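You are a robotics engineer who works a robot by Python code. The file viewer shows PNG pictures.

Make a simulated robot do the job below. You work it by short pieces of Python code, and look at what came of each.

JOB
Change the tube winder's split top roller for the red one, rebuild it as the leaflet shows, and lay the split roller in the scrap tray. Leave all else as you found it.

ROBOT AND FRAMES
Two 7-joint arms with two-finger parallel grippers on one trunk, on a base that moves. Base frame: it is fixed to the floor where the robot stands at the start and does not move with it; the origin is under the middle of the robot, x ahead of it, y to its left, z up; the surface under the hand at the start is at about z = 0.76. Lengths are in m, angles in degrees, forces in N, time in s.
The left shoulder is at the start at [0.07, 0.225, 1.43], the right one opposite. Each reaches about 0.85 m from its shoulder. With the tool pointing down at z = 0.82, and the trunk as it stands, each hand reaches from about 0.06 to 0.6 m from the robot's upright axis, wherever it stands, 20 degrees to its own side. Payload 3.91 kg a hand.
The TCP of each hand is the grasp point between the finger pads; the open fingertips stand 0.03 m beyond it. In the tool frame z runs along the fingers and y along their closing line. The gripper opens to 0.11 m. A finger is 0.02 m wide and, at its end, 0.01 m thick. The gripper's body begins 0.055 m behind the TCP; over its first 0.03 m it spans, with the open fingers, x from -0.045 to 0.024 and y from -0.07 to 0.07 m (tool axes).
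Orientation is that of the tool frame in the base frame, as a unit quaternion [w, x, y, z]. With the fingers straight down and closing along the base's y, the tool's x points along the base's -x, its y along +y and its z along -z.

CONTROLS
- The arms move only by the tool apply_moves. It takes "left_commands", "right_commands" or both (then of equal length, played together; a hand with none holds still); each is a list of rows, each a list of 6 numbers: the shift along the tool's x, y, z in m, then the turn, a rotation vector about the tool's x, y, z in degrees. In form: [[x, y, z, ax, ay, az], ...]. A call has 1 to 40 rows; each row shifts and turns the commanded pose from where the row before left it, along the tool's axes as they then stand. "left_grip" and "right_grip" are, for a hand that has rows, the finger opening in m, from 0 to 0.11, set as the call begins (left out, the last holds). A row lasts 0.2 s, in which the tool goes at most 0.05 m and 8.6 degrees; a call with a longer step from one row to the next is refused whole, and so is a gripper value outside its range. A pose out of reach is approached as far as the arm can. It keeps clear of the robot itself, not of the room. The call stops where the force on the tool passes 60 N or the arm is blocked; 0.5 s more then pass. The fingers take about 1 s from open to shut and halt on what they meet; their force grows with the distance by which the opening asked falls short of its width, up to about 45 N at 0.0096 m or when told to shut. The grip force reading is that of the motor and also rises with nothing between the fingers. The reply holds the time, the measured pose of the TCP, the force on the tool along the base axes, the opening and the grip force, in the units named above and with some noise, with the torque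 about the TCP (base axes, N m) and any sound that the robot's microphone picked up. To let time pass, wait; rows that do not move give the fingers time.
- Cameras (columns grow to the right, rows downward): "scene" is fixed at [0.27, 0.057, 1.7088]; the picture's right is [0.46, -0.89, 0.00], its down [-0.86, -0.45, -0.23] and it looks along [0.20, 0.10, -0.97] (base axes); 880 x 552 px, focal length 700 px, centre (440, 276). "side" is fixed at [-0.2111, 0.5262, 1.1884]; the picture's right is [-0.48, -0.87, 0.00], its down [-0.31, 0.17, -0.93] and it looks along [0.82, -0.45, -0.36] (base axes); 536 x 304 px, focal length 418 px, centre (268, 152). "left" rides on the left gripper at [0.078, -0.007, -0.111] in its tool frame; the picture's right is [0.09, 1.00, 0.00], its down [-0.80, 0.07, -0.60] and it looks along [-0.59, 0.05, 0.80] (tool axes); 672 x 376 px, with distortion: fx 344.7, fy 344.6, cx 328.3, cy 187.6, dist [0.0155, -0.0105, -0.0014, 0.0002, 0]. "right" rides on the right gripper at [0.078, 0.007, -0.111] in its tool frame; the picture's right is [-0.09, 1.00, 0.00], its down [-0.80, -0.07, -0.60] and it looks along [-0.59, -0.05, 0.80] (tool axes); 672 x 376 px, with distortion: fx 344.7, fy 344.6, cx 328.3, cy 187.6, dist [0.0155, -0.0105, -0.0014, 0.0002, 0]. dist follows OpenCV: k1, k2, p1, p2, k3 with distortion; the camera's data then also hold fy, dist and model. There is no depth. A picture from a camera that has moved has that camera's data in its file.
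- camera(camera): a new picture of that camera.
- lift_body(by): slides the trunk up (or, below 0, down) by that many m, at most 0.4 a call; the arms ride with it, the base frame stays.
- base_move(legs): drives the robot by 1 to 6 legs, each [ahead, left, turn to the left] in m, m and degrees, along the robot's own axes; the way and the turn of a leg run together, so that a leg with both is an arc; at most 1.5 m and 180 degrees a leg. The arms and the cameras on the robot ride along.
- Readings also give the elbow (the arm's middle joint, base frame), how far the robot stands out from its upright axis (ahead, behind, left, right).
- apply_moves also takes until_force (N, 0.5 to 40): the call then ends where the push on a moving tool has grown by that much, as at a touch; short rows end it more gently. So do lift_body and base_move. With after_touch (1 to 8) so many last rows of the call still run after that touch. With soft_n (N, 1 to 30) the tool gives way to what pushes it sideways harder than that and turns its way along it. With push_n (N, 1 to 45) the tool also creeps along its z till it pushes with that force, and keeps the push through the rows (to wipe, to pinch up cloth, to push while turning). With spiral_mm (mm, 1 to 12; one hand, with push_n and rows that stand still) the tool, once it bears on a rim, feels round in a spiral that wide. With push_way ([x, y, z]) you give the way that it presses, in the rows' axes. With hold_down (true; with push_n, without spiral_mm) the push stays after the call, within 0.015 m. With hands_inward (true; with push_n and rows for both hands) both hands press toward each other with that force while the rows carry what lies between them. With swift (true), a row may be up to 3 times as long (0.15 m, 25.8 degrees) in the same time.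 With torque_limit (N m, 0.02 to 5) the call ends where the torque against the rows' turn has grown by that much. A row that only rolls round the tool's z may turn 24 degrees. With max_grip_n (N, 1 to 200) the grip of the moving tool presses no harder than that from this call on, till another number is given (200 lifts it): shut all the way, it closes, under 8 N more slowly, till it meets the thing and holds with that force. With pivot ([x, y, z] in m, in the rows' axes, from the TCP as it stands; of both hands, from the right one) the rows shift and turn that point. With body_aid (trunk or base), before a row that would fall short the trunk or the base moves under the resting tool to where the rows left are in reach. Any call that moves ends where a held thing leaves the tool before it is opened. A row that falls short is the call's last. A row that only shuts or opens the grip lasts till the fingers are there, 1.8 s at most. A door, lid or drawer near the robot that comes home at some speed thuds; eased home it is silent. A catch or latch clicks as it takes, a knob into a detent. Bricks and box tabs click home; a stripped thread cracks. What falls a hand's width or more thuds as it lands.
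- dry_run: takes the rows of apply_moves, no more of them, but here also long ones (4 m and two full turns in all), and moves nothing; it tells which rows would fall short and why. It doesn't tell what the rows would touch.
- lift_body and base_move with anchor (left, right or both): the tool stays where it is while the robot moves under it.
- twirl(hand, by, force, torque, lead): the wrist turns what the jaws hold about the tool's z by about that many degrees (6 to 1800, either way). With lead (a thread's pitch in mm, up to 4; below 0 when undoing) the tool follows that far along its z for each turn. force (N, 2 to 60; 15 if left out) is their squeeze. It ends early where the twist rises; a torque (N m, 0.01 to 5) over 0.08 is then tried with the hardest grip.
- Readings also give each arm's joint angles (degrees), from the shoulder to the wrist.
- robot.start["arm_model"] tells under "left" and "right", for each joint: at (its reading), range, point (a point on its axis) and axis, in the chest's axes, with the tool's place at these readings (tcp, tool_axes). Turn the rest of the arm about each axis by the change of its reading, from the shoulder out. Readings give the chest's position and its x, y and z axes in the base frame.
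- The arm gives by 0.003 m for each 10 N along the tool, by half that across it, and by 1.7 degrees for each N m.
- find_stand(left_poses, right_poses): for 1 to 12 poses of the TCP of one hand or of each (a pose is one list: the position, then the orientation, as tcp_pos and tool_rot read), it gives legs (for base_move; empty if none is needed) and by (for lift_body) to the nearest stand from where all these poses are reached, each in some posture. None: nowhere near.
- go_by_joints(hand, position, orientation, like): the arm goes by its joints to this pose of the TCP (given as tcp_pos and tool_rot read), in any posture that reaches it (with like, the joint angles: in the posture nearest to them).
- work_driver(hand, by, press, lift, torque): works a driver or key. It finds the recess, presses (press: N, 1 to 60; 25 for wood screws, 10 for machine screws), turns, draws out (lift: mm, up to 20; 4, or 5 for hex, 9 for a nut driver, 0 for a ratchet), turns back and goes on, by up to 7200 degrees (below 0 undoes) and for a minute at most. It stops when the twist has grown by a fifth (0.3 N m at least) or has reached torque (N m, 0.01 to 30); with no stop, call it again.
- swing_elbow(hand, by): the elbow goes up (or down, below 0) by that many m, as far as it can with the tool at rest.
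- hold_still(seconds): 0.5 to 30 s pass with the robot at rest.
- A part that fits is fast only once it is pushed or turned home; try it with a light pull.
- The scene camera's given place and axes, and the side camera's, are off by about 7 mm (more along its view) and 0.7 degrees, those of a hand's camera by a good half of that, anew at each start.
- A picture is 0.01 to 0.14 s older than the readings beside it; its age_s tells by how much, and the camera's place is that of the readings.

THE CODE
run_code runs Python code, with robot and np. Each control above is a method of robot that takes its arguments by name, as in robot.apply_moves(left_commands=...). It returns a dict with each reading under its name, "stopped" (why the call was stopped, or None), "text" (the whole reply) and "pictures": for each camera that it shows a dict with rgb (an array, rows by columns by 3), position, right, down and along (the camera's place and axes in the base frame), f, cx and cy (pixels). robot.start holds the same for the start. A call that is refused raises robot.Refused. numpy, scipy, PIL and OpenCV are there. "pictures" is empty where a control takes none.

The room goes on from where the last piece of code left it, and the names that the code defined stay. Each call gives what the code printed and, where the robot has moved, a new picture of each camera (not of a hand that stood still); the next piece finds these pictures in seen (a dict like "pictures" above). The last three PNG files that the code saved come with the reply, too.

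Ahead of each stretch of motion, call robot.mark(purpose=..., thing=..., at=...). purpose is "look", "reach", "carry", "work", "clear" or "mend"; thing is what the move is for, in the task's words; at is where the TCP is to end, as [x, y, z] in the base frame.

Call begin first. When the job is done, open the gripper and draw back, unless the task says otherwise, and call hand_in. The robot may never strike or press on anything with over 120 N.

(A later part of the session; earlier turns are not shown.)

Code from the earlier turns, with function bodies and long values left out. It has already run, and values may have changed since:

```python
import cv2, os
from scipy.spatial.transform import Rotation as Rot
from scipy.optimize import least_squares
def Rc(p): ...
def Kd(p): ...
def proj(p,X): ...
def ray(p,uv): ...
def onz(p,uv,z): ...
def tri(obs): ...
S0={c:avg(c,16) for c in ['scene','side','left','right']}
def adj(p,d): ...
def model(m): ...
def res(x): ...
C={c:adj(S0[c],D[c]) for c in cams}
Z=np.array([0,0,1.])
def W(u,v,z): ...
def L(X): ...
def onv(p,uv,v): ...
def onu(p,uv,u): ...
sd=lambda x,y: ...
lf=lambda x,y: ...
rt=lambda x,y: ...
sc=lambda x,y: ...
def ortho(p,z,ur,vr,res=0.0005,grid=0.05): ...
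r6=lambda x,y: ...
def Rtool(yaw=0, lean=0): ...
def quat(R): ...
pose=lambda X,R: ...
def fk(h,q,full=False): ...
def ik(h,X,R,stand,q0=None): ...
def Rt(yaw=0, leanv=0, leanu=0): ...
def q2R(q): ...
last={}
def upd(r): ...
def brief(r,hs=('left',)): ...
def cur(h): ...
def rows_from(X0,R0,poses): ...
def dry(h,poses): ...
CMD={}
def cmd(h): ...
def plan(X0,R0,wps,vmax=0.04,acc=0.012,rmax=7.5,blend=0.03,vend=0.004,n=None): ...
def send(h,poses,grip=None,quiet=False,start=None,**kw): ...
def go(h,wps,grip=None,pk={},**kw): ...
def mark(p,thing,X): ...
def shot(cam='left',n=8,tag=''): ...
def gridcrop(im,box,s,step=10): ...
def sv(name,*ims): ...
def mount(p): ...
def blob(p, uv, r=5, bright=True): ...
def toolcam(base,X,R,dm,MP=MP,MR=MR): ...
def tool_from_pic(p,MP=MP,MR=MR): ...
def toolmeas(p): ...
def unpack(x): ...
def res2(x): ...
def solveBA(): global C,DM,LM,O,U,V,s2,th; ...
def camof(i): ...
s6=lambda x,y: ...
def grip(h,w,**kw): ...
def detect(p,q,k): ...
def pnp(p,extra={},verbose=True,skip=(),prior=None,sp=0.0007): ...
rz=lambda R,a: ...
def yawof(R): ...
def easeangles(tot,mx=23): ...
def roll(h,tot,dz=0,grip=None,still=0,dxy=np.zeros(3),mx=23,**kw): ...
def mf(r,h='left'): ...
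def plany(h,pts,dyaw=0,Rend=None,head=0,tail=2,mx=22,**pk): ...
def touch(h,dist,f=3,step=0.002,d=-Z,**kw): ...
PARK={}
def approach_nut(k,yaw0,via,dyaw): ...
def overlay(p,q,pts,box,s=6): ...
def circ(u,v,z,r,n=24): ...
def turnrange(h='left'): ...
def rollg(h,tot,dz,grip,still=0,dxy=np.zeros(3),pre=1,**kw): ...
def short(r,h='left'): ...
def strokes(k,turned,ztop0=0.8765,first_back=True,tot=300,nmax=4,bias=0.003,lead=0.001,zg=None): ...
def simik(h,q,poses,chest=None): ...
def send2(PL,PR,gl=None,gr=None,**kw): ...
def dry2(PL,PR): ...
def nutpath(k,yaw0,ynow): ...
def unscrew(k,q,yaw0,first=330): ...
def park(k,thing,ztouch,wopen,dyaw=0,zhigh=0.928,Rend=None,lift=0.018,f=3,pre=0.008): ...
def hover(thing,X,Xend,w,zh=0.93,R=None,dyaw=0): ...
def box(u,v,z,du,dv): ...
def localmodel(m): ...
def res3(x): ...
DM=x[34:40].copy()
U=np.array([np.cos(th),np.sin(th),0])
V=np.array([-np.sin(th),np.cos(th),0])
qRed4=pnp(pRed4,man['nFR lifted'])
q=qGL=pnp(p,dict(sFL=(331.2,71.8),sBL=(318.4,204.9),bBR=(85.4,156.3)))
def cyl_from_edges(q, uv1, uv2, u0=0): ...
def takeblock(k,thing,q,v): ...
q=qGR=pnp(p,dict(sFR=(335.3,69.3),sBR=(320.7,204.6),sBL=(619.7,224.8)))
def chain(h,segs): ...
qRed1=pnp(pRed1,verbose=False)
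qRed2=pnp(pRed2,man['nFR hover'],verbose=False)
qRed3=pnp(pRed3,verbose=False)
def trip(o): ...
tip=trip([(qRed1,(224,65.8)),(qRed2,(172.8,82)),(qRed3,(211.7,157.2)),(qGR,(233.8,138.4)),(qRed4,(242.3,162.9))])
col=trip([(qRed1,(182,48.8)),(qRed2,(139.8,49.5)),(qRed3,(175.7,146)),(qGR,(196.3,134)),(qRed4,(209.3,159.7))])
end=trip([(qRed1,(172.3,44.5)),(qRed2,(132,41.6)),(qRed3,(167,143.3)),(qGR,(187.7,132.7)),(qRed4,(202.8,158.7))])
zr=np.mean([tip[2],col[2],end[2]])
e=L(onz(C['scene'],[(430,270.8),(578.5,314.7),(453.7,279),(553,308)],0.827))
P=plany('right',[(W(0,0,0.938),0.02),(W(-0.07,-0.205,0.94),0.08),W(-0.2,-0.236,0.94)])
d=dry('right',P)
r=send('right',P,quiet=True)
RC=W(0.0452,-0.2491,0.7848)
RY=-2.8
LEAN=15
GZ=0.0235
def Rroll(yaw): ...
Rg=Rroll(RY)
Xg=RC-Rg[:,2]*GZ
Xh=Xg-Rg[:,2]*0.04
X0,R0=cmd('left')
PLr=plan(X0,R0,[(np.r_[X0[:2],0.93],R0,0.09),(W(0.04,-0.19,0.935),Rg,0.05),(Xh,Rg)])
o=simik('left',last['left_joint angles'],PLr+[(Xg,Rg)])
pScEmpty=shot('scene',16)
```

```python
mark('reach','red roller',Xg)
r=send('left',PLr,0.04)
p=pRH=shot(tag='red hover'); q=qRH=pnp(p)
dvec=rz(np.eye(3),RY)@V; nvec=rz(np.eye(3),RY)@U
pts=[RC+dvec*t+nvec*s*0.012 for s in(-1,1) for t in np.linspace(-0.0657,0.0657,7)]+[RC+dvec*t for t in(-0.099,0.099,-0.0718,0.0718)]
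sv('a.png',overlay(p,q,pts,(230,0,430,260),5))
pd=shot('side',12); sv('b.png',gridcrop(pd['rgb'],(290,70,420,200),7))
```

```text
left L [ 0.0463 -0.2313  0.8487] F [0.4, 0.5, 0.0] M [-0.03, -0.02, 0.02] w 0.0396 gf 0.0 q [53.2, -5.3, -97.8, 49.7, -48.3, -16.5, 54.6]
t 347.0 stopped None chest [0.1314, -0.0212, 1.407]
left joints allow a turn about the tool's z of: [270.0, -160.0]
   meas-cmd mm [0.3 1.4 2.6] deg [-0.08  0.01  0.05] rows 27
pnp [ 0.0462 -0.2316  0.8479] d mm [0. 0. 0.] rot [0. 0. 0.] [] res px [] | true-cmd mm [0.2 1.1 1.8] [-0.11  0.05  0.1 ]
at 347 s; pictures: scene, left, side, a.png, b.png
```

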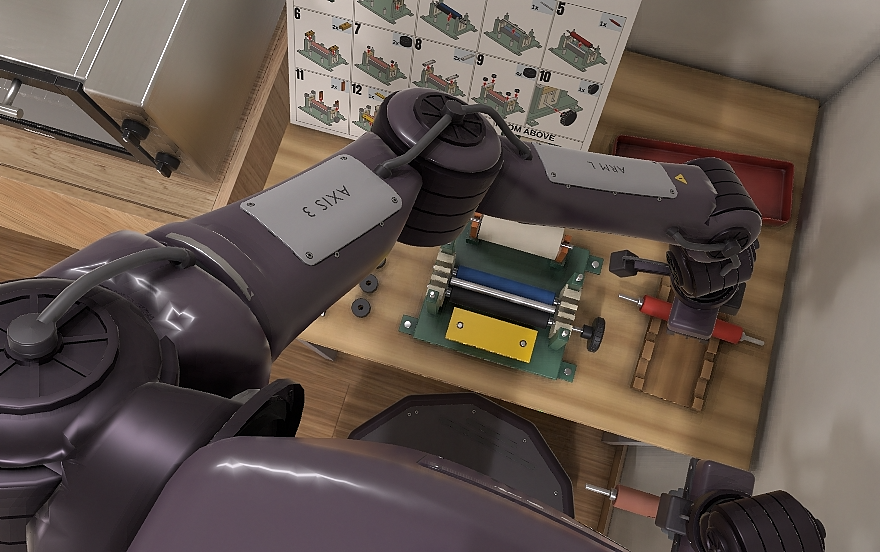

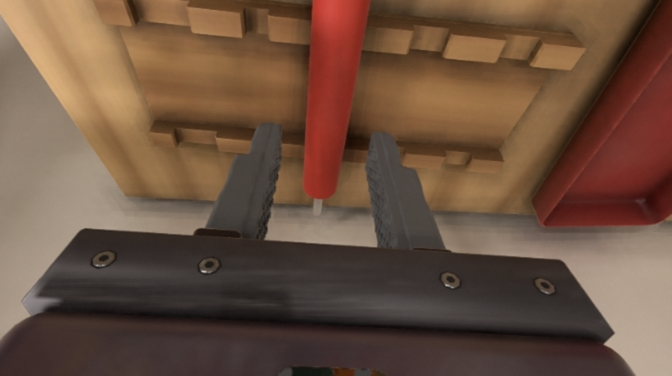

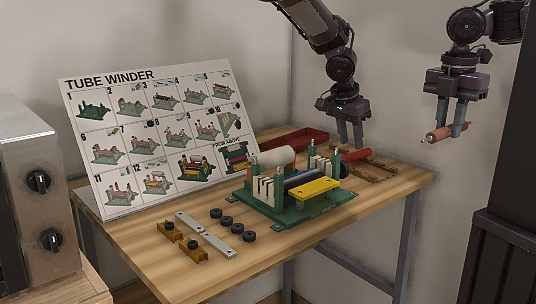

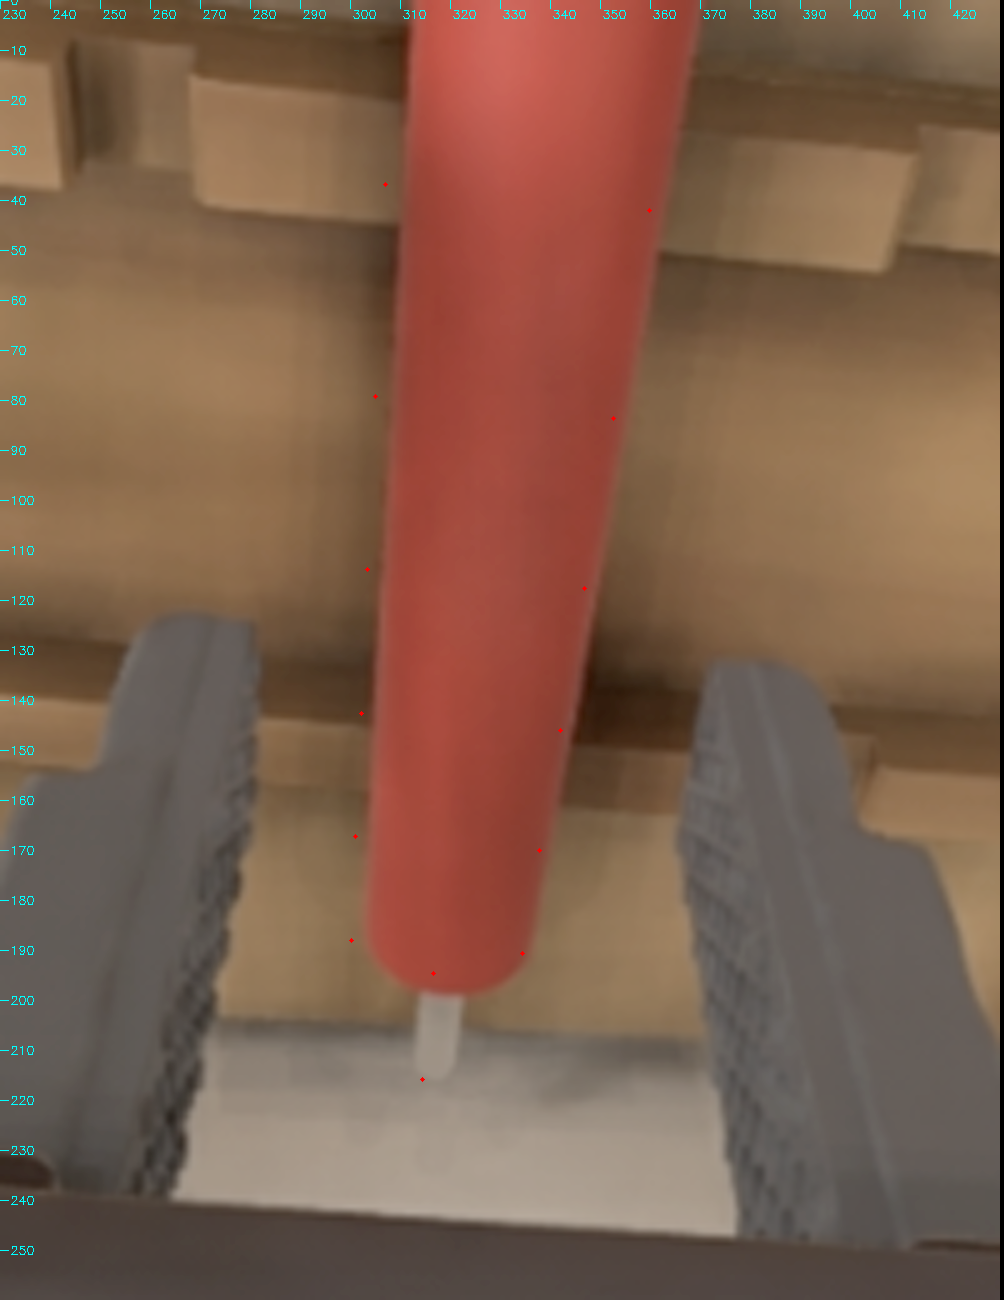

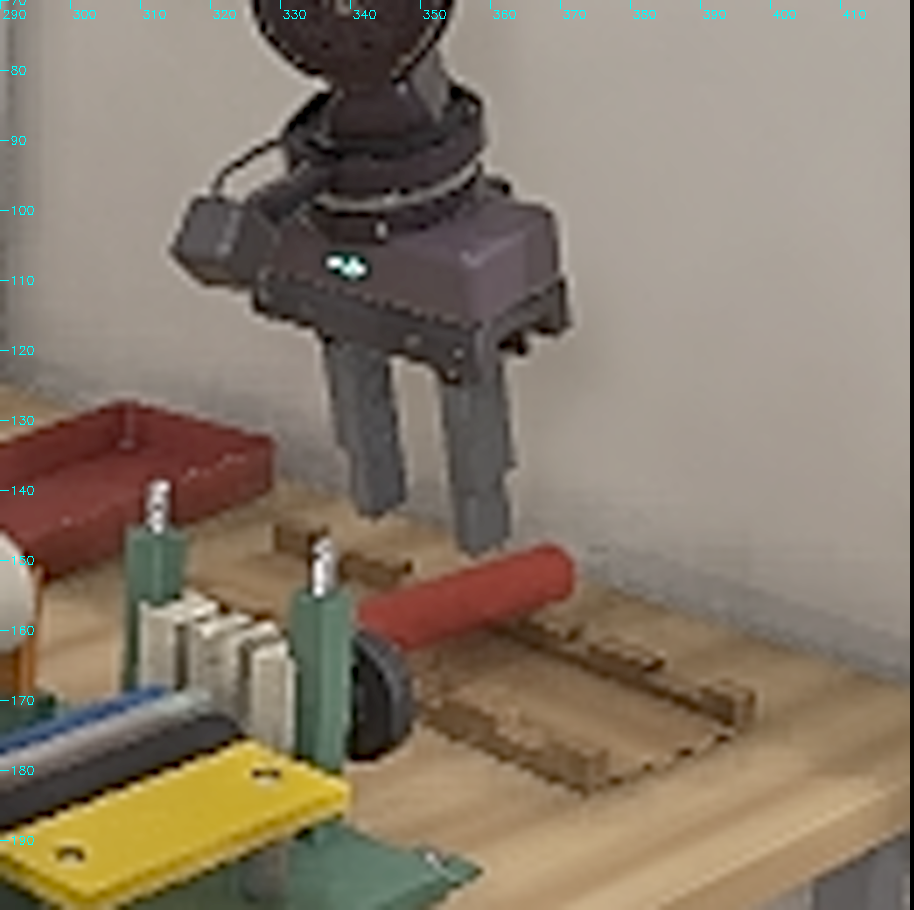

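```python
from scipy.ndimage import map_coordinates
def redness(im):
    f=im.astype(float); return (f[...,0]-f[...,1])/(f[...,0]+f[...,1]+20)
def red_edges(p,rows,x0=285,x1=385):
    F=redness(p['rgb']); out=[]
    for y in rows:
        f=F[y,x0:x1]; m=f>0.33; 
        if m.sum()<15: continue
        i=np.where(m)[0]; a,b=i[0],i[-1]
        if a<5 or b>len(f)-6: continue
        e=[]
        for (k,sg) in((a,-1),(b,1)):
            inside=f[k-3*sg]; outside=f[k+4*sg]; h=(inside+outside)/2
            ks=np.arange(k-3*sg,k+5*sg,sg); j=np.argmax(f[ks]<h); t=(f[ks[j-1]]-h)/(f[ks[j-1]]-f[ks[j]]); e.append(x0+ks[j-1]+sg*t+0.5)
        out.append((y+0.5,e[0],e[1]))
    return np.array(out)
def fit_cyl(q,E,C0,d0,n0,r=0.012,fixz=False):
    uv=np.r_[E[:,[1,0]],E[:,[2,0]]]; rr=ray(q,uv); w0=np.cross(d0,n0)
    def f(x):
        c=C0+n0*x[0]+w0*x[2]; d=d0+n0*x[1]+w0*x[3]; d=d/np.linalg.norm(d); nn=np.cross(rr,d); nn/=np.linalg.norm(nn,axis=1,keepdims=True)
        return np.r_[(np.abs(nn@(c-q['position']))-r-x[4])/0.0002,x[2]/0.0007,x[3]/0.004,x[4]/0.0003]
    s=least_squares(f,np.zeros(5),x_scale=0.001,loss='soft_l1'); x=s.x
    d=d0+n0*x[1]+w0*x[3]; print('fit lateral mm %.2f yaw deg %.2f w mm %.2f pitch %.2f dr %.2f rms %.2f'%(x[0]*1e3,np.degrees(x[1]),x[2]*1e3,np.degrees(x[3]),x[4]*1e3,np.sqrt(np.mean(s.fun[:-3]**2))*0.2))
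    return C0+n0*x[0]+w0*x[2],d/np.linalg.norm(d)
E=red_edges(pRH,range(4,184,4))
c,d=fit_cyl(qRH,E,RC,dvec,nvec); print(L(c),np.degrees(np.arctan2(d@U,d@V)))
# axial: far end cap's top rim and shaft tip
for t in(-0.064,-0.065,-0.066,-0.067): print(t,proj(qRH,c+d*t+Z*0.012).round(1),proj(qRH,c+d*(t-0.0333)+Z*0.0025).round(1))
```

```text
fit lateral mm 1.48 yaw deg -0.02 w mm -0.19 pitch -0.36 dr -0.32 rms 0.41
[ 0.0467 -0.2492  0.785 ] 2.7792196525737474
-0.064 [[318.9 201.6]] [[316.3 217. ]]
-0.065 [[318.8 202.5]] [[316.3 217.8]]
-0.066 [[318.7 203.4]] [[316.2 218.5]]
-0.067 [[318.6 204.2]] [[316.1 219.2]]
at 347 s; pictures: none, as the robot has not moved
```

```python
CMD['left']=qRH['T']
RC2=RC+nvec*0.0015+dvec*0.0005
Xg=RC2-Rg[:,2]*GZ
P=plan(*cmd('left'),[(Xg,Rg)]); d=dry('left',P); assert 'every row' in d,d
mark('reach','red roller',Xg)
r=send('left',P,0.038)
r=upd(robot.apply_moves(left_commands=[[0]*6],left_grip=0.0,max_grip_n=40)); short(r)
pRG=shot(tag='red gripped'); qRG=pnp(pRG); ps=shot('scene',12); pScRG=ps
sv('a.png',gridcrop(pRG['rgb'],(260,0,400,260),5),gridcrop(ps['rgb'],(605,255,775,365),5))
```

```text
left L [ 0.0462 -0.2419  0.8068] F [-0.8, 0.6, 0.3] M [-0.03, -0.02, -0.02] w 0.0374 gf 0.1 q [49.0, -14.3, -100.4, 31.2, -43.3, -10.6, 47.2]
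t 348.3 stopped None chest [0.1313, -0.0216, 1.407]
left joints allow a turn about the tool's z of: [20.0, -70.0]
   meas-cmd mm [-0.8  0.7 -0.7] deg [-0.21 -0.24 -0.5 ] rows 4
  t 349.1 [ 0.0455 -0.2439  0.8066] F [ 0.07 -0.07 -0.17] M [-0.03, -0.02, -0.01] w 0.0234 q [48.9, -14.7, -100.4, 30.7, -43.5, -10.4, 47.1]  []
pnp [ 0.0461 -0.2431  0.8068] d mm [0. 0. 0.] rot [0. 0. 0.] [] res px [] | true-cmd mm [-0.9 -0.5 -0.7] [-0.09 -0.08 -0.4 ]
at 349 s; pictures: scene, left, side, a.png
```

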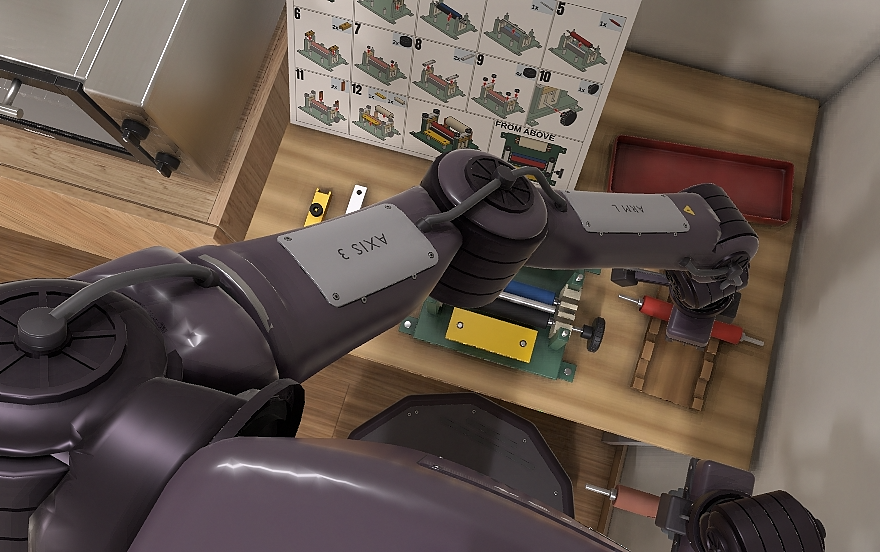

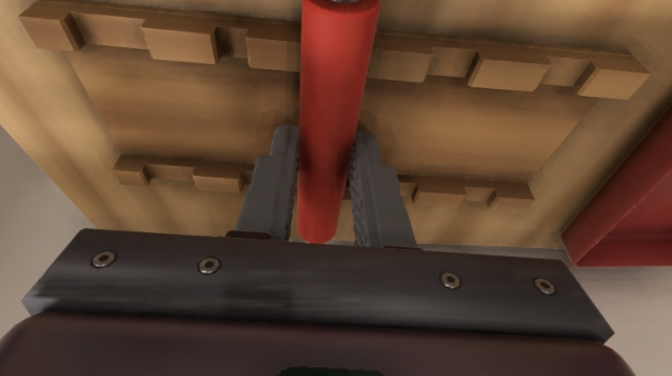

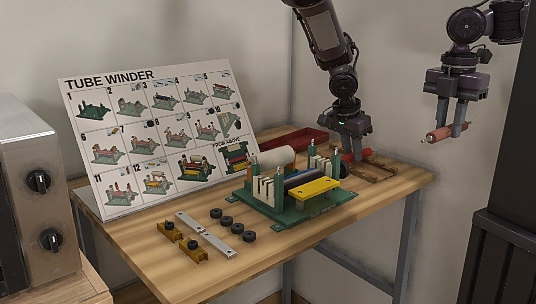

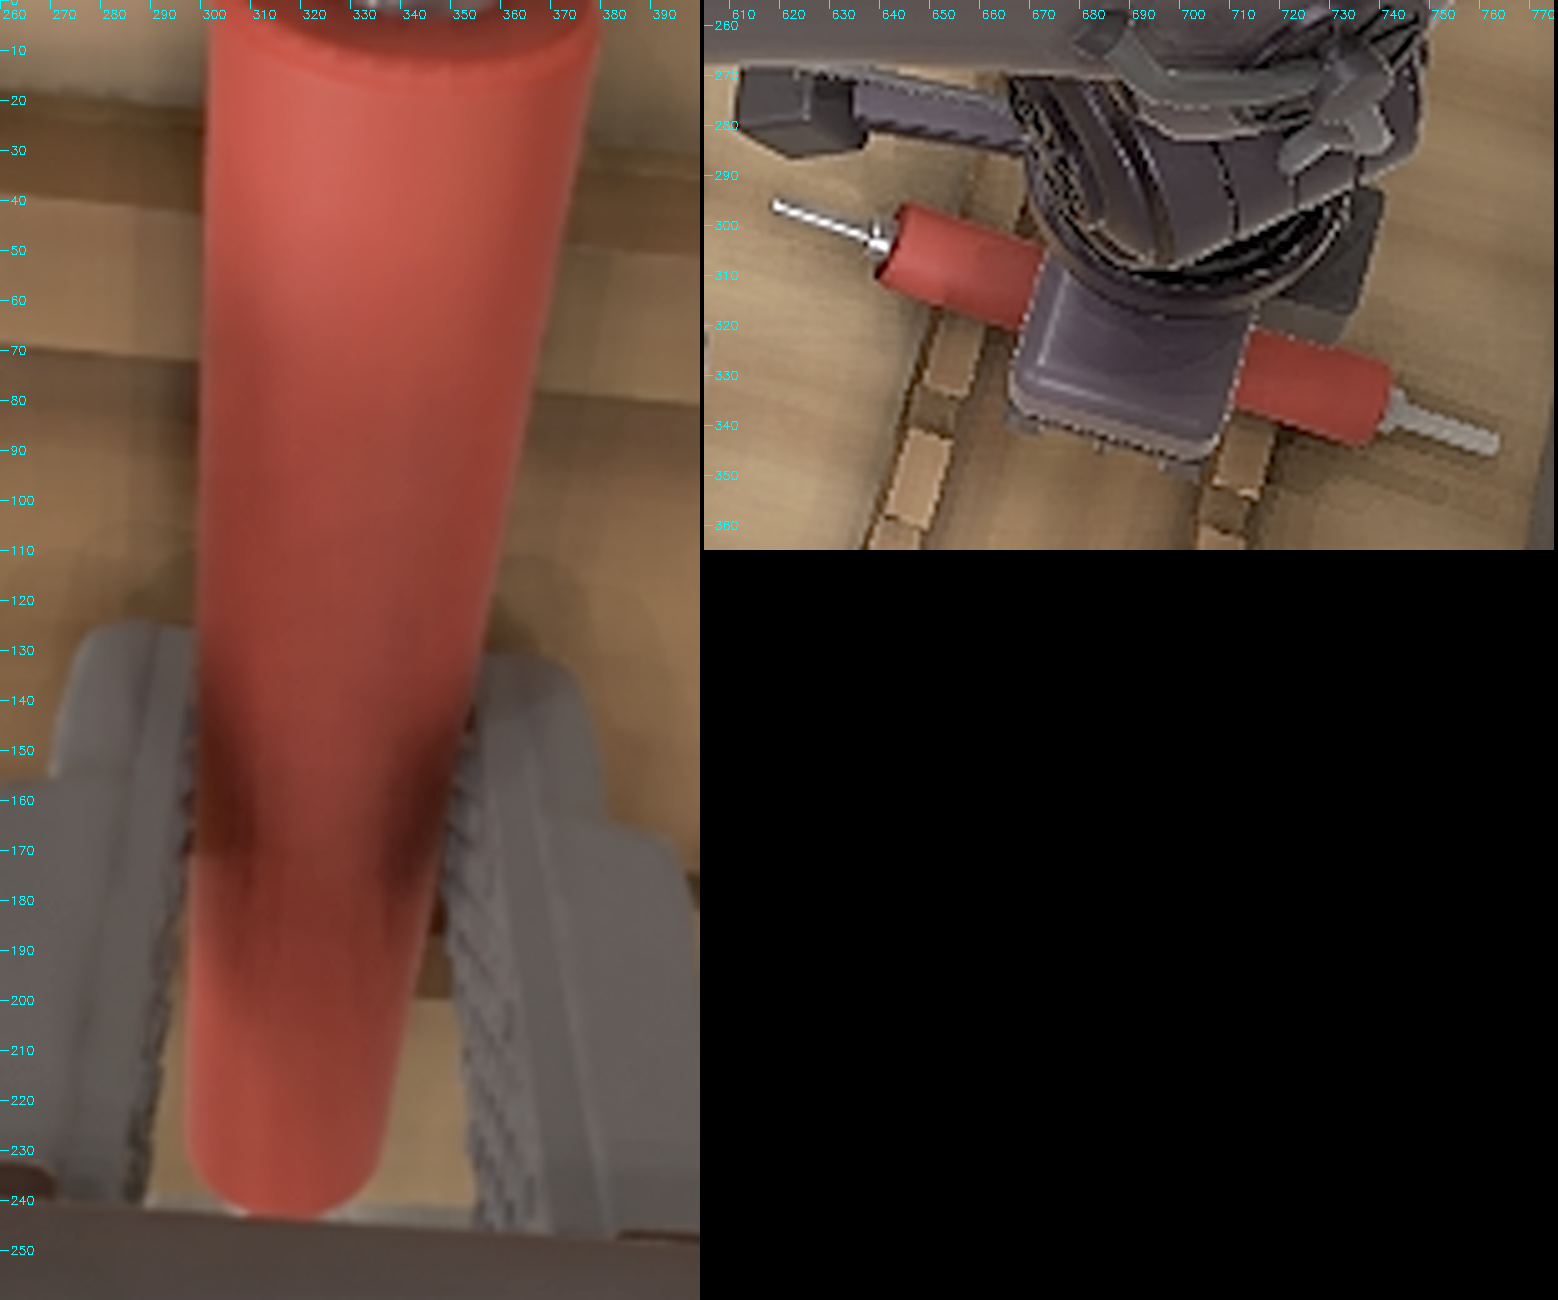

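```python
tc=toolcam(pRG,np.zeros(3),np.eye(3),DM)
def inhand_roller(p,far=243.5,near=(14.3,19.5)):
    rows=list(range(24,126,3))+list(range(192,226,3))
    E=red_edges(p,rows,285,390)
    d0=Rg.T@dvec; n0=Rg.T@nvec
    c,d=fit_cyl(tc,E,np.array([0,0,GZ]),d0,n0)
    up=Rg.T@Z; up=up-d*(up@d); up/=np.linalg.norm(up)
    from scipy.optimize import brentq
    tn1=brentq(lambda t:proj(tc,c+d*t+up*0.0108)[0,1]-near[0],0.04,0.09)
    tn2=brentq(lambda t:proj(tc,c+d*t+up*0.0118)[0,1]-near[1],0.04,0.09)
    tf=brentq(lambda t:proj(tc,c+d*t+up*0.0118)[0,1]-far,-0.09,-0.04)
    print('c',c,'d',d,'near face',tn1,'near bevel',tn2,'far bevel',tf)
    return c,d,tn1,tn2,tf
cH,dH,tn1,tn2,tf=inhand_roller(pRG)
X,R=qRG['T']; print('expected centre in tool',R.T@(RC+nvec*0.0015-X),'along d',(R.T@(RC-X)-cH)@dH)
```

```text
fit lateral mm -0.19 yaw deg -0.46 w mm -0.04 pitch -1.60 dr -0.34 rms 0.17
c [-0.     -0.0002  0.0235] d [ 0.9583 -0.008  -0.2857] near face 0.06820101492876986 near bevel 0.06727231447402475 far bevel -0.06326343922140763
expected centre in tool [-0.0001  0.0009  0.0228] along d 0.00012111869346721821
at 349 s; pictures: none, as the robot has not moved
```

```python
def fit_cyl(q,E,C0,d0,n0,r=0.012):
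    w0=np.cross(d0,n0)
    def f(x):
        uv=np.r_[E[:,[1,0]]+[-x[4],0],E[:,[2,0]]+[x[4],0]]; rr=ray(q,uv)
        c=C0+n0*x[0]+w0*x[2]; d=d0+n0*x[1]+w0*x[3]; d=d/np.linalg.norm(d); nn=np.cross(rr,d); nn/=np.linalg.norm(nn,axis=1,keepdims=True)
        return np.r_[(np.abs(nn@(c-q['position']))-r-x[5])/0.0002,x[2]/0.0007,x[3]/0.003,x[4]/1.0,x[5]/0.0003]
    s=least_squares(f,np.zeros(6),x_scale=[.001,.001,.001,.001,1,.001],loss='linear'); x=s.x
    d=d0+n0*x[1]+w0*x[3]; print('fit lateral mm %.2f yaw deg %.2f w mm %.2f pitch %.2f px %.2f dr %.2f rms %.3f'%(x[0]*1e3,np.degrees(x[1]),x[2]*1e3,np.degrees(x[3]),x[4],x[5]*1e3,np.sqrt(np.mean(s.fun[:-4]**2))*0.2))
    return C0+n0*x[0]+w0*x[2],d/np.linalg.norm(d)
cH,dH,tn1,tn2,tf=inhand_roller(pRG)
E=red_edges(pRG,list(range(24,126,12))+list(range(192,226,10)),285,390); print(E)
```

```text
fit lateral mm -0.23 yaw deg -0.40 w mm -0.49 pitch -0.09 px 1.63 dr 0.33 rms 0.165
c [-0.0001 -0.0002  0.023 ] d [ 0.9655 -0.0069 -0.2604] near face 0.0672753940068515 near bevel 0.0663126883133093 far bevel -0.059808646612751974
[[ 24.5    300.0812 376.6486]
 [ 36.5    299.7834 374.0906]
 [ 48.5    300.471  371.5501]
 [ 60.5    300.6929 369.3221]
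 [ 72.5    300.9009 366.785 ]
 [ 84.5    298.7123 364.6067]
 [ 96.5    300.0584 362.1314]
 [108.5    299.964  359.948 ]
 [120.5    299.5252 357.5084]
 [192.5    298.0665 342.9527]
 [202.5    297.5625 341.2699]
 [212.5    297.6391 339.2968]
 [222.5    297.5563 337.3525]]
at 349 s; pictures: none, as the robot has not moved
```

```python
dH=np.array([0.9645,-0.0072,-0.264]); dH/=np.linalg.norm(dH); cH=np.array([-0.0001,-0.0002,0.0232])+0.0015*dH
def align(R,a,b):
    a=R@a; ax=np.cross(a,b); return Rot.from_rotvec(ax/np.linalg.norm(ax)*np.arcsin(np.linalg.norm(ax))).as_matrix()@R
Rw=align(Rroll(0),dH,V)
def Xw(z,u=0,v=0): return W(u,v,z)-Rw@cH
CMD['left']=qRG['T']; X0,R0=cmd('left')
P=plan(X0,R0,[(np.r_[X0[:2],0.85],R0,0.02),(W(0.035,-0.215,0.932),R0,0.04),(Xw(0.905),Rw,0.03),(Xw(0.843),Rw)],vmax=0.035,acc=0.01)
print(np.array([L(a+b@cH) for a,b in P]).round(3)); d=dry('left',P); print(d); assert 'every row' in d
mark('carry','red roller',Xw(0.827))
r=send('left',P)
p=pRW=shot(tag='red over slots'); q=qRW=pnp(p); X,R=q['T']; print('roller centre',L(X+R@cH),'dir',(R@dH)@np.array([U,V,Z]).T)
ps=shot('scene',16); pd=shot('side',16)
tips=[X+R@(cH+dH*t) for t in(-0.099,0.099,-0.066,0.066)]
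sv('a.png',overlay(ps,C['scene'],tips+[W(0,s*0.099,0.827) for s in(-1,1)],(415,255,600,345),8))
sv('b.png',overlay(p,q,[W(u,v,0.833) for u in(-0.0035,0.0035) for v in(-0.0735,-0.0945,0.0735)],(230,0,430,260),5))
sv('c.png',overlay(pd,C['side'],tips,(240,135,350,210),11))
```

```text
[[ 0.046 -0.248  0.793]
 [ 0.046 -0.248  0.81 ]
 [ 0.044 -0.244  0.836]
 [ 0.041 -0.235  0.866]
 [ 0.037 -0.225  0.888]
 [ 0.034 -0.21   0.902]
 [ 0.03  -0.19   0.908]
 [ 0.026 -0.164  0.908]
 [ 0.021 -0.131  0.908]
 [ 0.015 -0.098  0.907]
 [ 0.01  -0.065  0.906]
 [ 0.006 -0.036  0.906]
 [ 0.003 -0.017  0.903]
 [ 0.001 -0.005  0.895]
 [ 0.    -0.     0.879]
 [ 0.     0.     0.861]
 [ 0.     0.     0.85 ]
 [ 0.     0.     0.843]]
every row is in reach
left L [-0.0007  0.0049  0.8653] F [0.3, -0.7, -1.6] M [0.0, 0.01, 0.01] w 0.0234 gf 38.2 q [50.2, 42.5, -99.9, 99.5, -40.7, -25.3, 52.2]
t 353.2 stopped None chest [0.1315, -0.0203, 1.4086]
left joints allow a turn about the tool's z of: [250.0, -220.0]
   meas-cmd mm [-0.9  0.2 -0.1] deg [0.04 0.04 0.12] rows 18
pnp [-0.0013  0.0051  0.8659] d mm [-0.4  0.3 -0.2] rot [ 0.01  0.01 -0.02] ['yR'] res px [-0.1 -0.1] | true-cmd mm [-1.5  0.4  0.5] [ 0.03 -0.04  0.15]
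roller centre [-0.0015  0.0004  0.8435] dir [-0.0027  1.      0.0004]
at 353 s; pictures: scene, left, side, a.png, b.png, c.png
```

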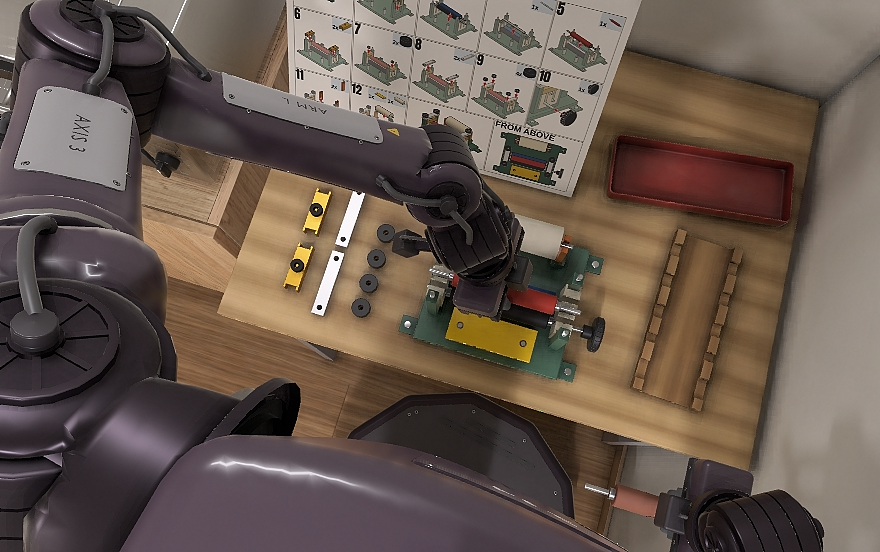

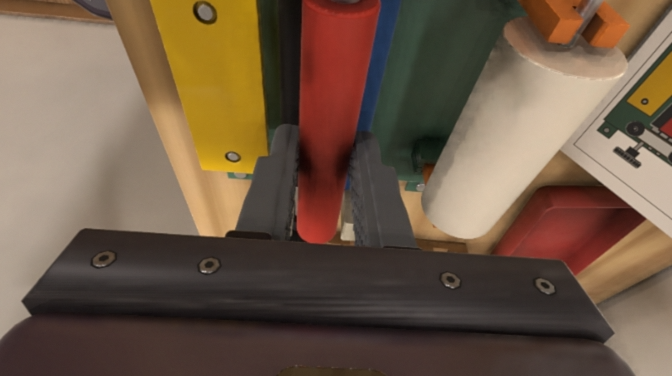

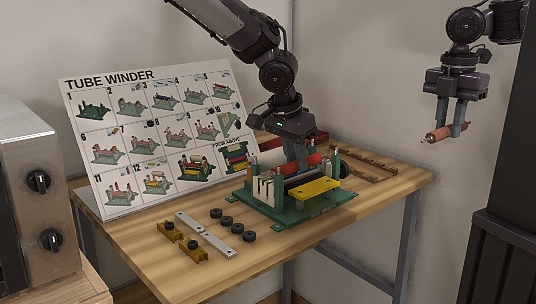

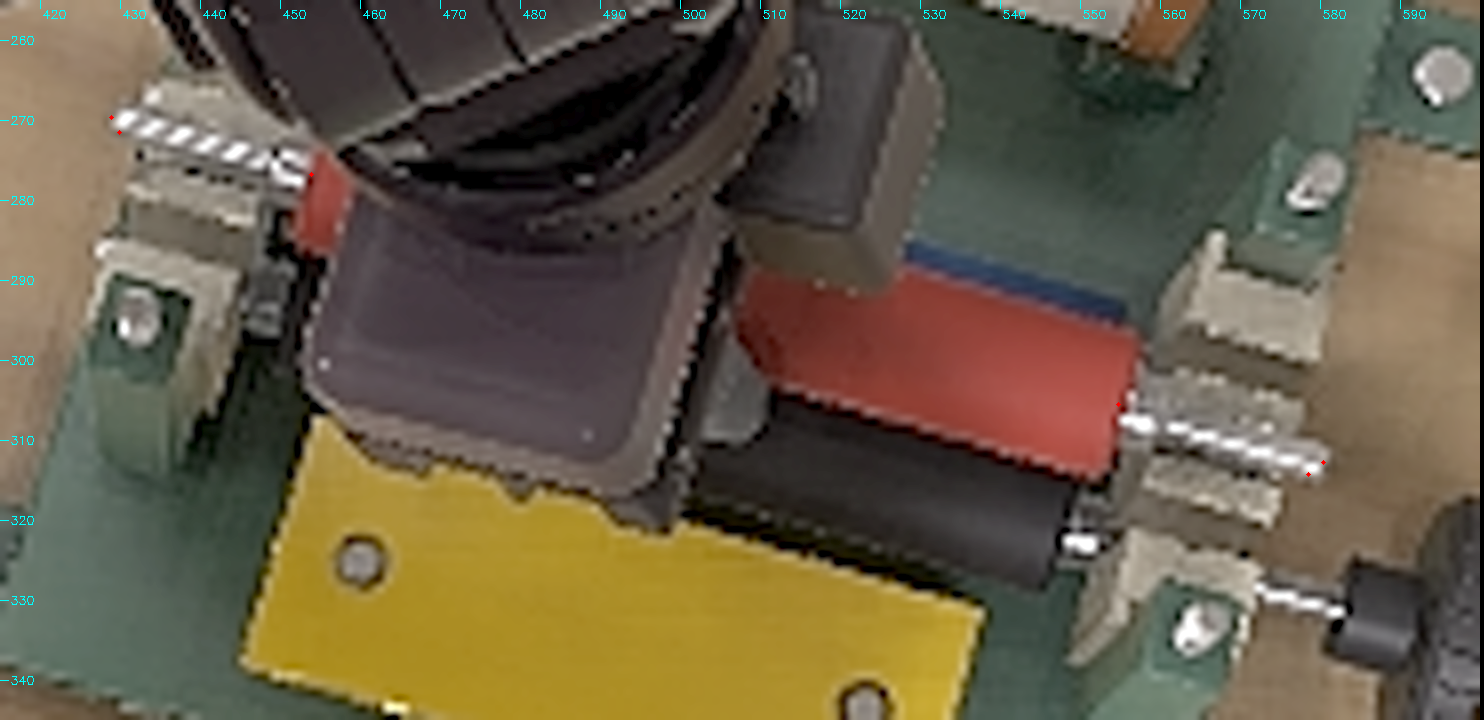

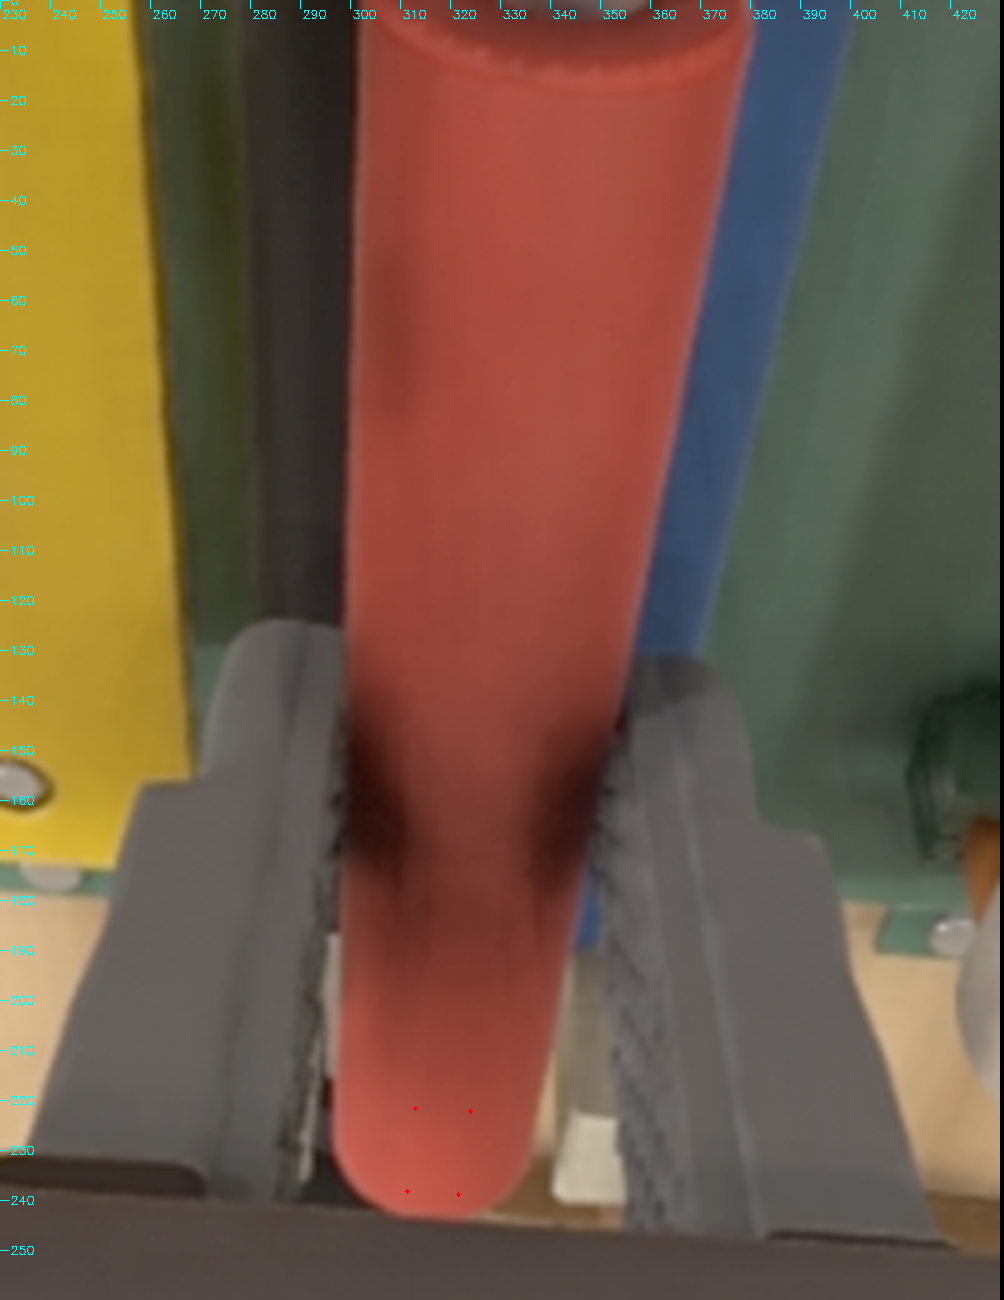

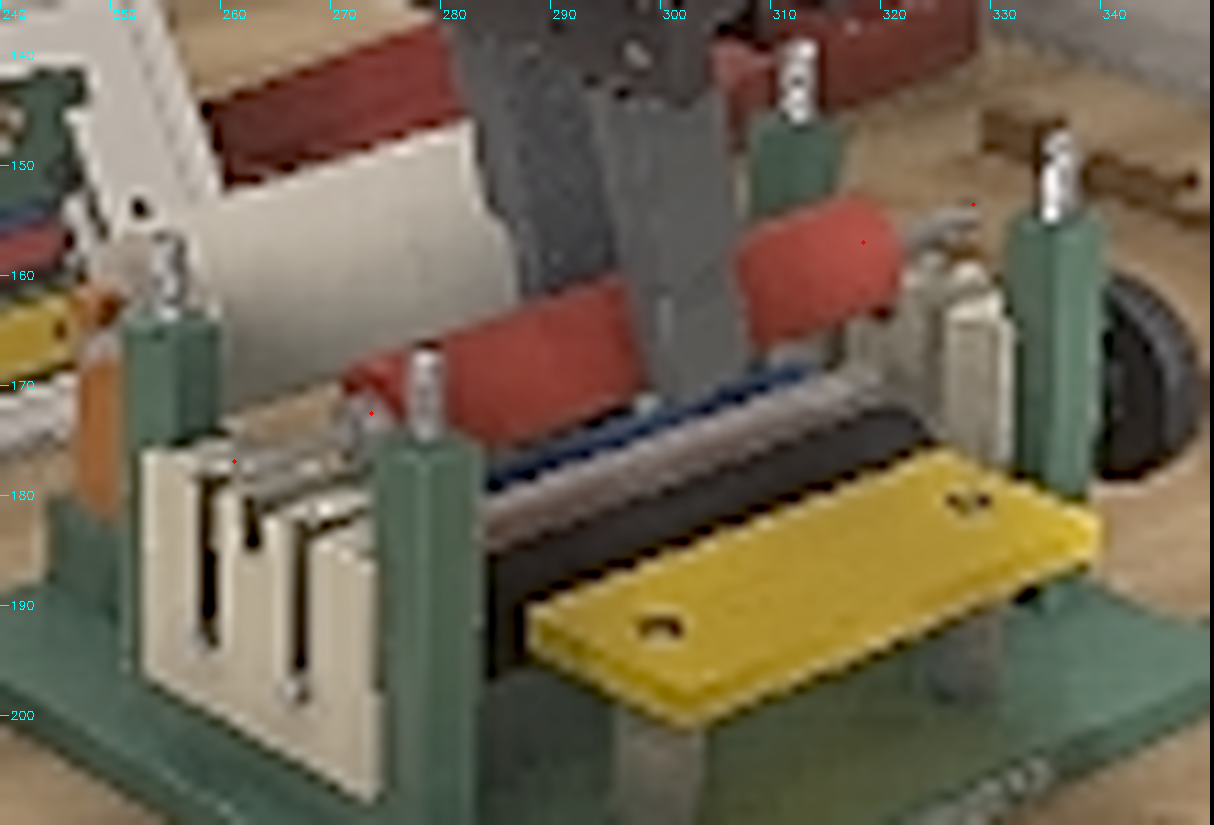

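```python
q=qRW=pnp(pRW,dict(yL=detect(pRW,dict(qRW),'yL') if detect(pRW,qRW,'yL') is not None else (205,12),bBR=(420.7,187.3)))
X,R=q['T']; print('roller centre',L(X+R@cH),'dir',(R@dH)@np.array([U,V,Z]).T)
CMD['left']=(X,R); Rw=align(R,dH,V)
P=[(Xw(z,-0.0002,0),Rw) for z in(0.8415,0.839,0.836,0.833,0.830,0.828,0.826,0.824,0.822)]
mark('carry','red roller',Xw(0.827))
r=send('left',P,until_force=4)
p=pRS=shot(tag='red seated'); q=qRS=pnp(p); X,R=q['T']; print('roller centre',L(X+R@cH),'dir',(R@dH)@np.array([U,V,Z]).T)
ps=shot('scene',16); pd=shot('side',16)
sv('a.png',gridcrop(ps['rgb'],(420,260,470,300),12),gridcrop(ps['rgb'],(540,290,590,330),12))
sv('c.png',gridcrop(pd['rgb'],(245,160,295,205),13),gridcrop(S0['side']['rgb'],(245,160,295,205),13))
```

```text
pnp [-0.0012  0.005   0.866 ] d mm [-0.4  0.2 -0.1] rot [ 0.05 -0.    0.05] ['yR', 'yL', 'bBR'] res px [-0.3 -0.3  0.   0.2  0.3 -0.1] | true-cmd mm [-1.4  0.3  0.6] [ 0.07 -0.05  0.22]
roller centre [-0.0014  0.0003  0.8436] dir [-0.0038  1.      0.0011]
left L [0.0009 0.0054 0.852 ] F [-0.3, -0.6, -1.0] M [0.0, -0.03, 0.03] w 0.0234 gf 38.1 q [49.7, 41.1, -101.4, 96.5, -38.5, -24.3, 50.8]
t 355.2 stopped stopped in row 7 (left hand): the force on the tool changed by as much as was asked; the commanded pose now lies on the row's line, as far along as the tool got chest [0.1308, -0.0204, 1.4092]
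left joints allow a turn about the tool's z of: [250.0, -230.0] | stopped in row 7 (left hand): the force on the tool changed by as much as was asked; the commanded pose now lies on the row's line, as far along as the tool got
   meas-cmd mm [0.9 0.7 7.6] deg [0.02 0.26 0.09] rows 9
pnp [0.0005 0.0052 0.8524] d mm [ 0.1 -0.3  0.2] rot [-0.02  0.   -0.01] ['yL', 'yR'] res px [ 0.1 -0.  -0.1  0.1] | true-cmd mm [-0.4 -0.2  0.4] [-0.05 -0.03  0.03]
roller centre [0.0002 0.0005 0.83  ] dir [-0.0021  1.      0.0002]
at 355 s; pictures: scene, left, side, a.png, c.png
```

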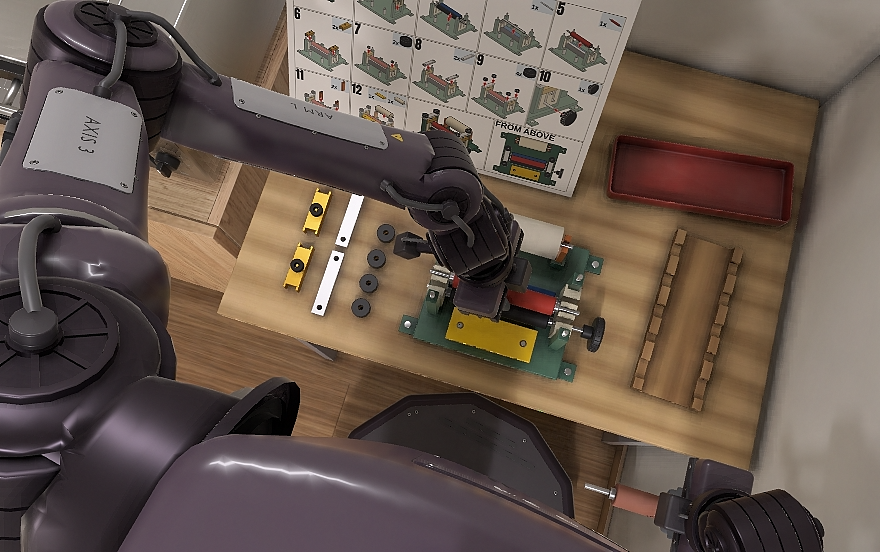

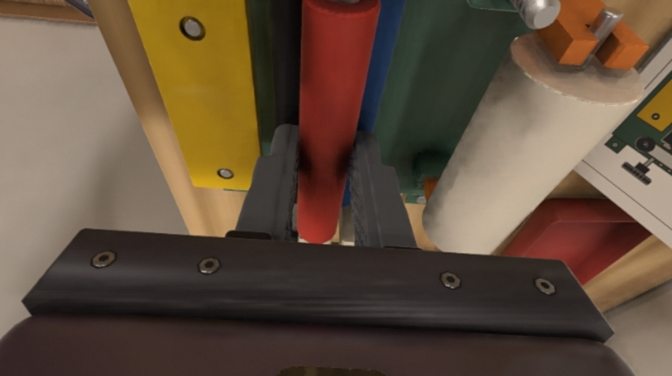

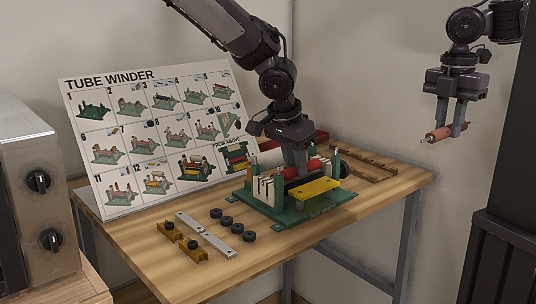

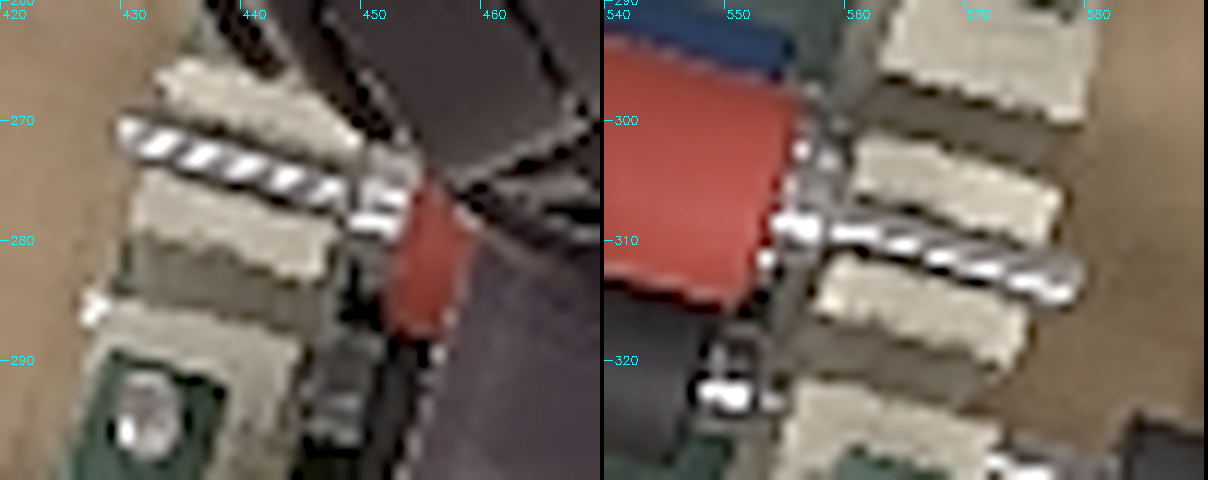

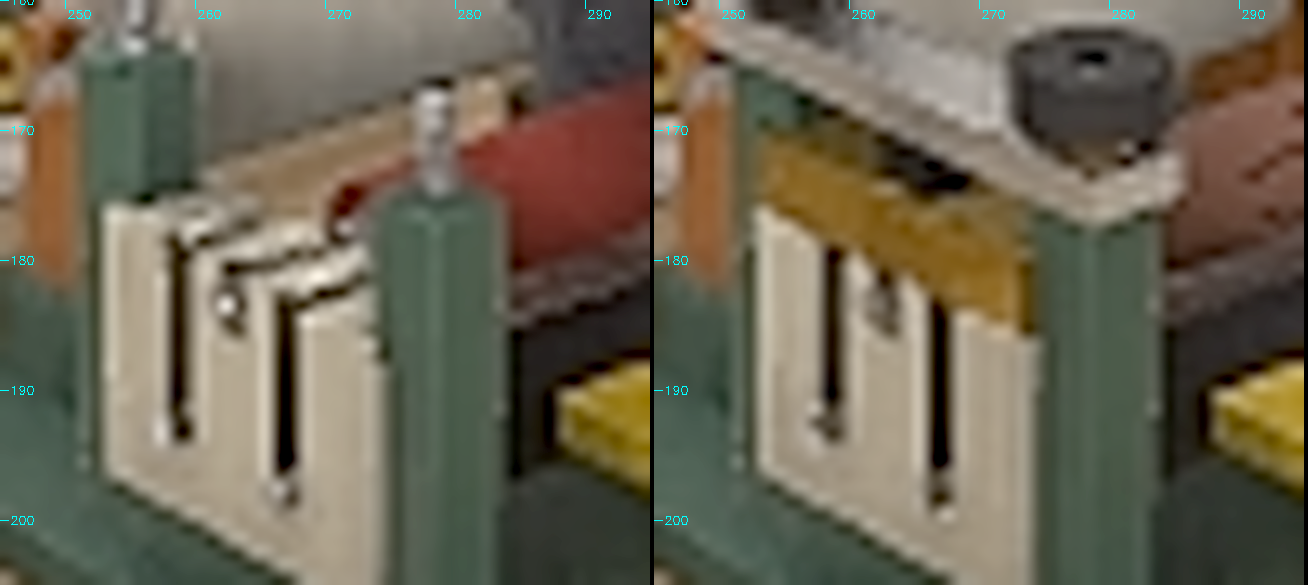

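```python
def match(pref,p,uv,h=9,s=12,guess=None):
    a=pref['rgb'].astype(np.float32); b=p['rgb'].astype(np.float32); H,Wd=a.shape[:2]
    x,y=int(uv[0]),int(uv[1]); gx,gy=(x,y) if guess is None else (int(guess[0]),int(guess[1]))
    if x-h<0 or y-h<0 or x+h>=Wd or y+h>=H: return None,0
    x0,y0=max(0,gx-h-s),max(0,gy-h-s); B=b[y0:gy+h+s+1,x0:gx+h+s+1]
    if min(B.shape[:2])<2*h+3: return None,0
    m=cv2.matchTemplate(B,a[y-h:y+h+1,x-h:x+h+1],cv2.TM_CCOEFF_NORMED); j,i=np.unravel_index(m.argmax(),m.shape)
    if i in(0,m.shape[1]-1) or j in(0,m.shape[0]-1): return None,0
    sub=lambda l,c,r:(l-r)/(2*(l-2*c+r))
    return np.array([x0+i+h+sub(*m[j,i-1:i+2])-x,y0+j+h+sub(*m[j-1:j+2,i])-y]),m[j,i]
def fetch(k,thing,wopen,dz=0,R=None,dyaw=0,via=None,zh=0.925,force=30):
    X0,R0=cmd('left'); Xt=PARK[k]['T'][0]+Z*dz; R=Rt(0) if R is None else R
    via=[(np.r_[X0[:2],max(zh,X0[2]+0.02)],0.02)] if via is None else via
    P=plany('left',via+[(np.r_[Xt[:2],zh],0.045),Xt+Z*0.0],dyaw,Rend=R,head=3,tail=3,mx=8 if abs(dyaw)<100 else 18)
    d=dry('left',P); assert 'every row' in d,d
    mark('reach',thing,Xt)
    r=send('left',P,wopen,quiet=True,**({'swift':True} if abs(dyaw)>=100 else {})); short(r)
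    p=shot(tag=k+' refetch'); q=pnp(p); return p,q
mark('clear','red roller',cmd('left')[0]+Z*0.07)
r=upd(robot.apply_moves(left_commands=[[0]*6],left_grip=0.034)); short(r)
p=shot(tag='red released'); q=pnp(p); CMD['left']=q['T']
print('roller drop',match(pRS,p,(341,13),h=12))
X0,R0=cmd('left')
p,q=fetch('gR','right pressure block with its buffer',0.034,dyaw=90,via=[(X0-R0[:,2]*0.075,0.03)])
for uv in[(312,82),(354,87),(303,204),(339,205),(326.5,165)]: print(uv,match(PARK['gR']['p'],p,uv,h=8))
ps=shot('scene',16); sv('a.png',gridcrop(ps['rgb'],(415,225,610,345),7))
```

```text
t 356.6 [-0.0002  0.0032  0.8513] F [0.   0.25 0.34] M [0.03, -0.03, 0.02] w 0.034 q [49.7, 40.9, -101.3, 96.3, -38.5, -24.3, 50.8]  []
pnp [0.0004 0.0039 0.8515] d mm [0.3 0.3 0.2] rot [-0.04 -0.01 -0.06] ['yL', 'yR'] res px [ 0.2 -0.2 -0.2  0.3] | true-cmd mm [-0.6 -1.5 -0.5] [-0.05 -0.04 -0.01]
roller drop (None, 0)
  t 361.6 [-0.0332  0.2797  0.7997] F [ 0.1  0.8 -0.8] M [0.01, 0.02, -0.04] w 0.034 q [36.3, 67.1, -100.1, 93.4, -28.5, -21.2, 116.3]  []
pnp [-0.0336  0.2799  0.7995] d mm [0. 0. 0.] rot [0. 0. 0.] [] res px [] | true-cmd mm [1.1 1.3 1. ] [-0.18 -0.4  -0.16]
(312, 82) (array([ 1.2194, -4.4569]), np.float32(0.9115262))
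(354, 87) (array([ 1.2658, -3.8344]), np.float32(0.97224236))
(303, 204) (array([ 0.645 , -4.0677]), np.float32(0.9792295))
(339, 205) (array([ 0.5125, -4.3343]), np.float32(0.9411628))
(326.5, 165) (array([ 0.8742, -4.0513]), np.float32(0.990858))
at 362 s; pictures: scene, left, side, a.png
```

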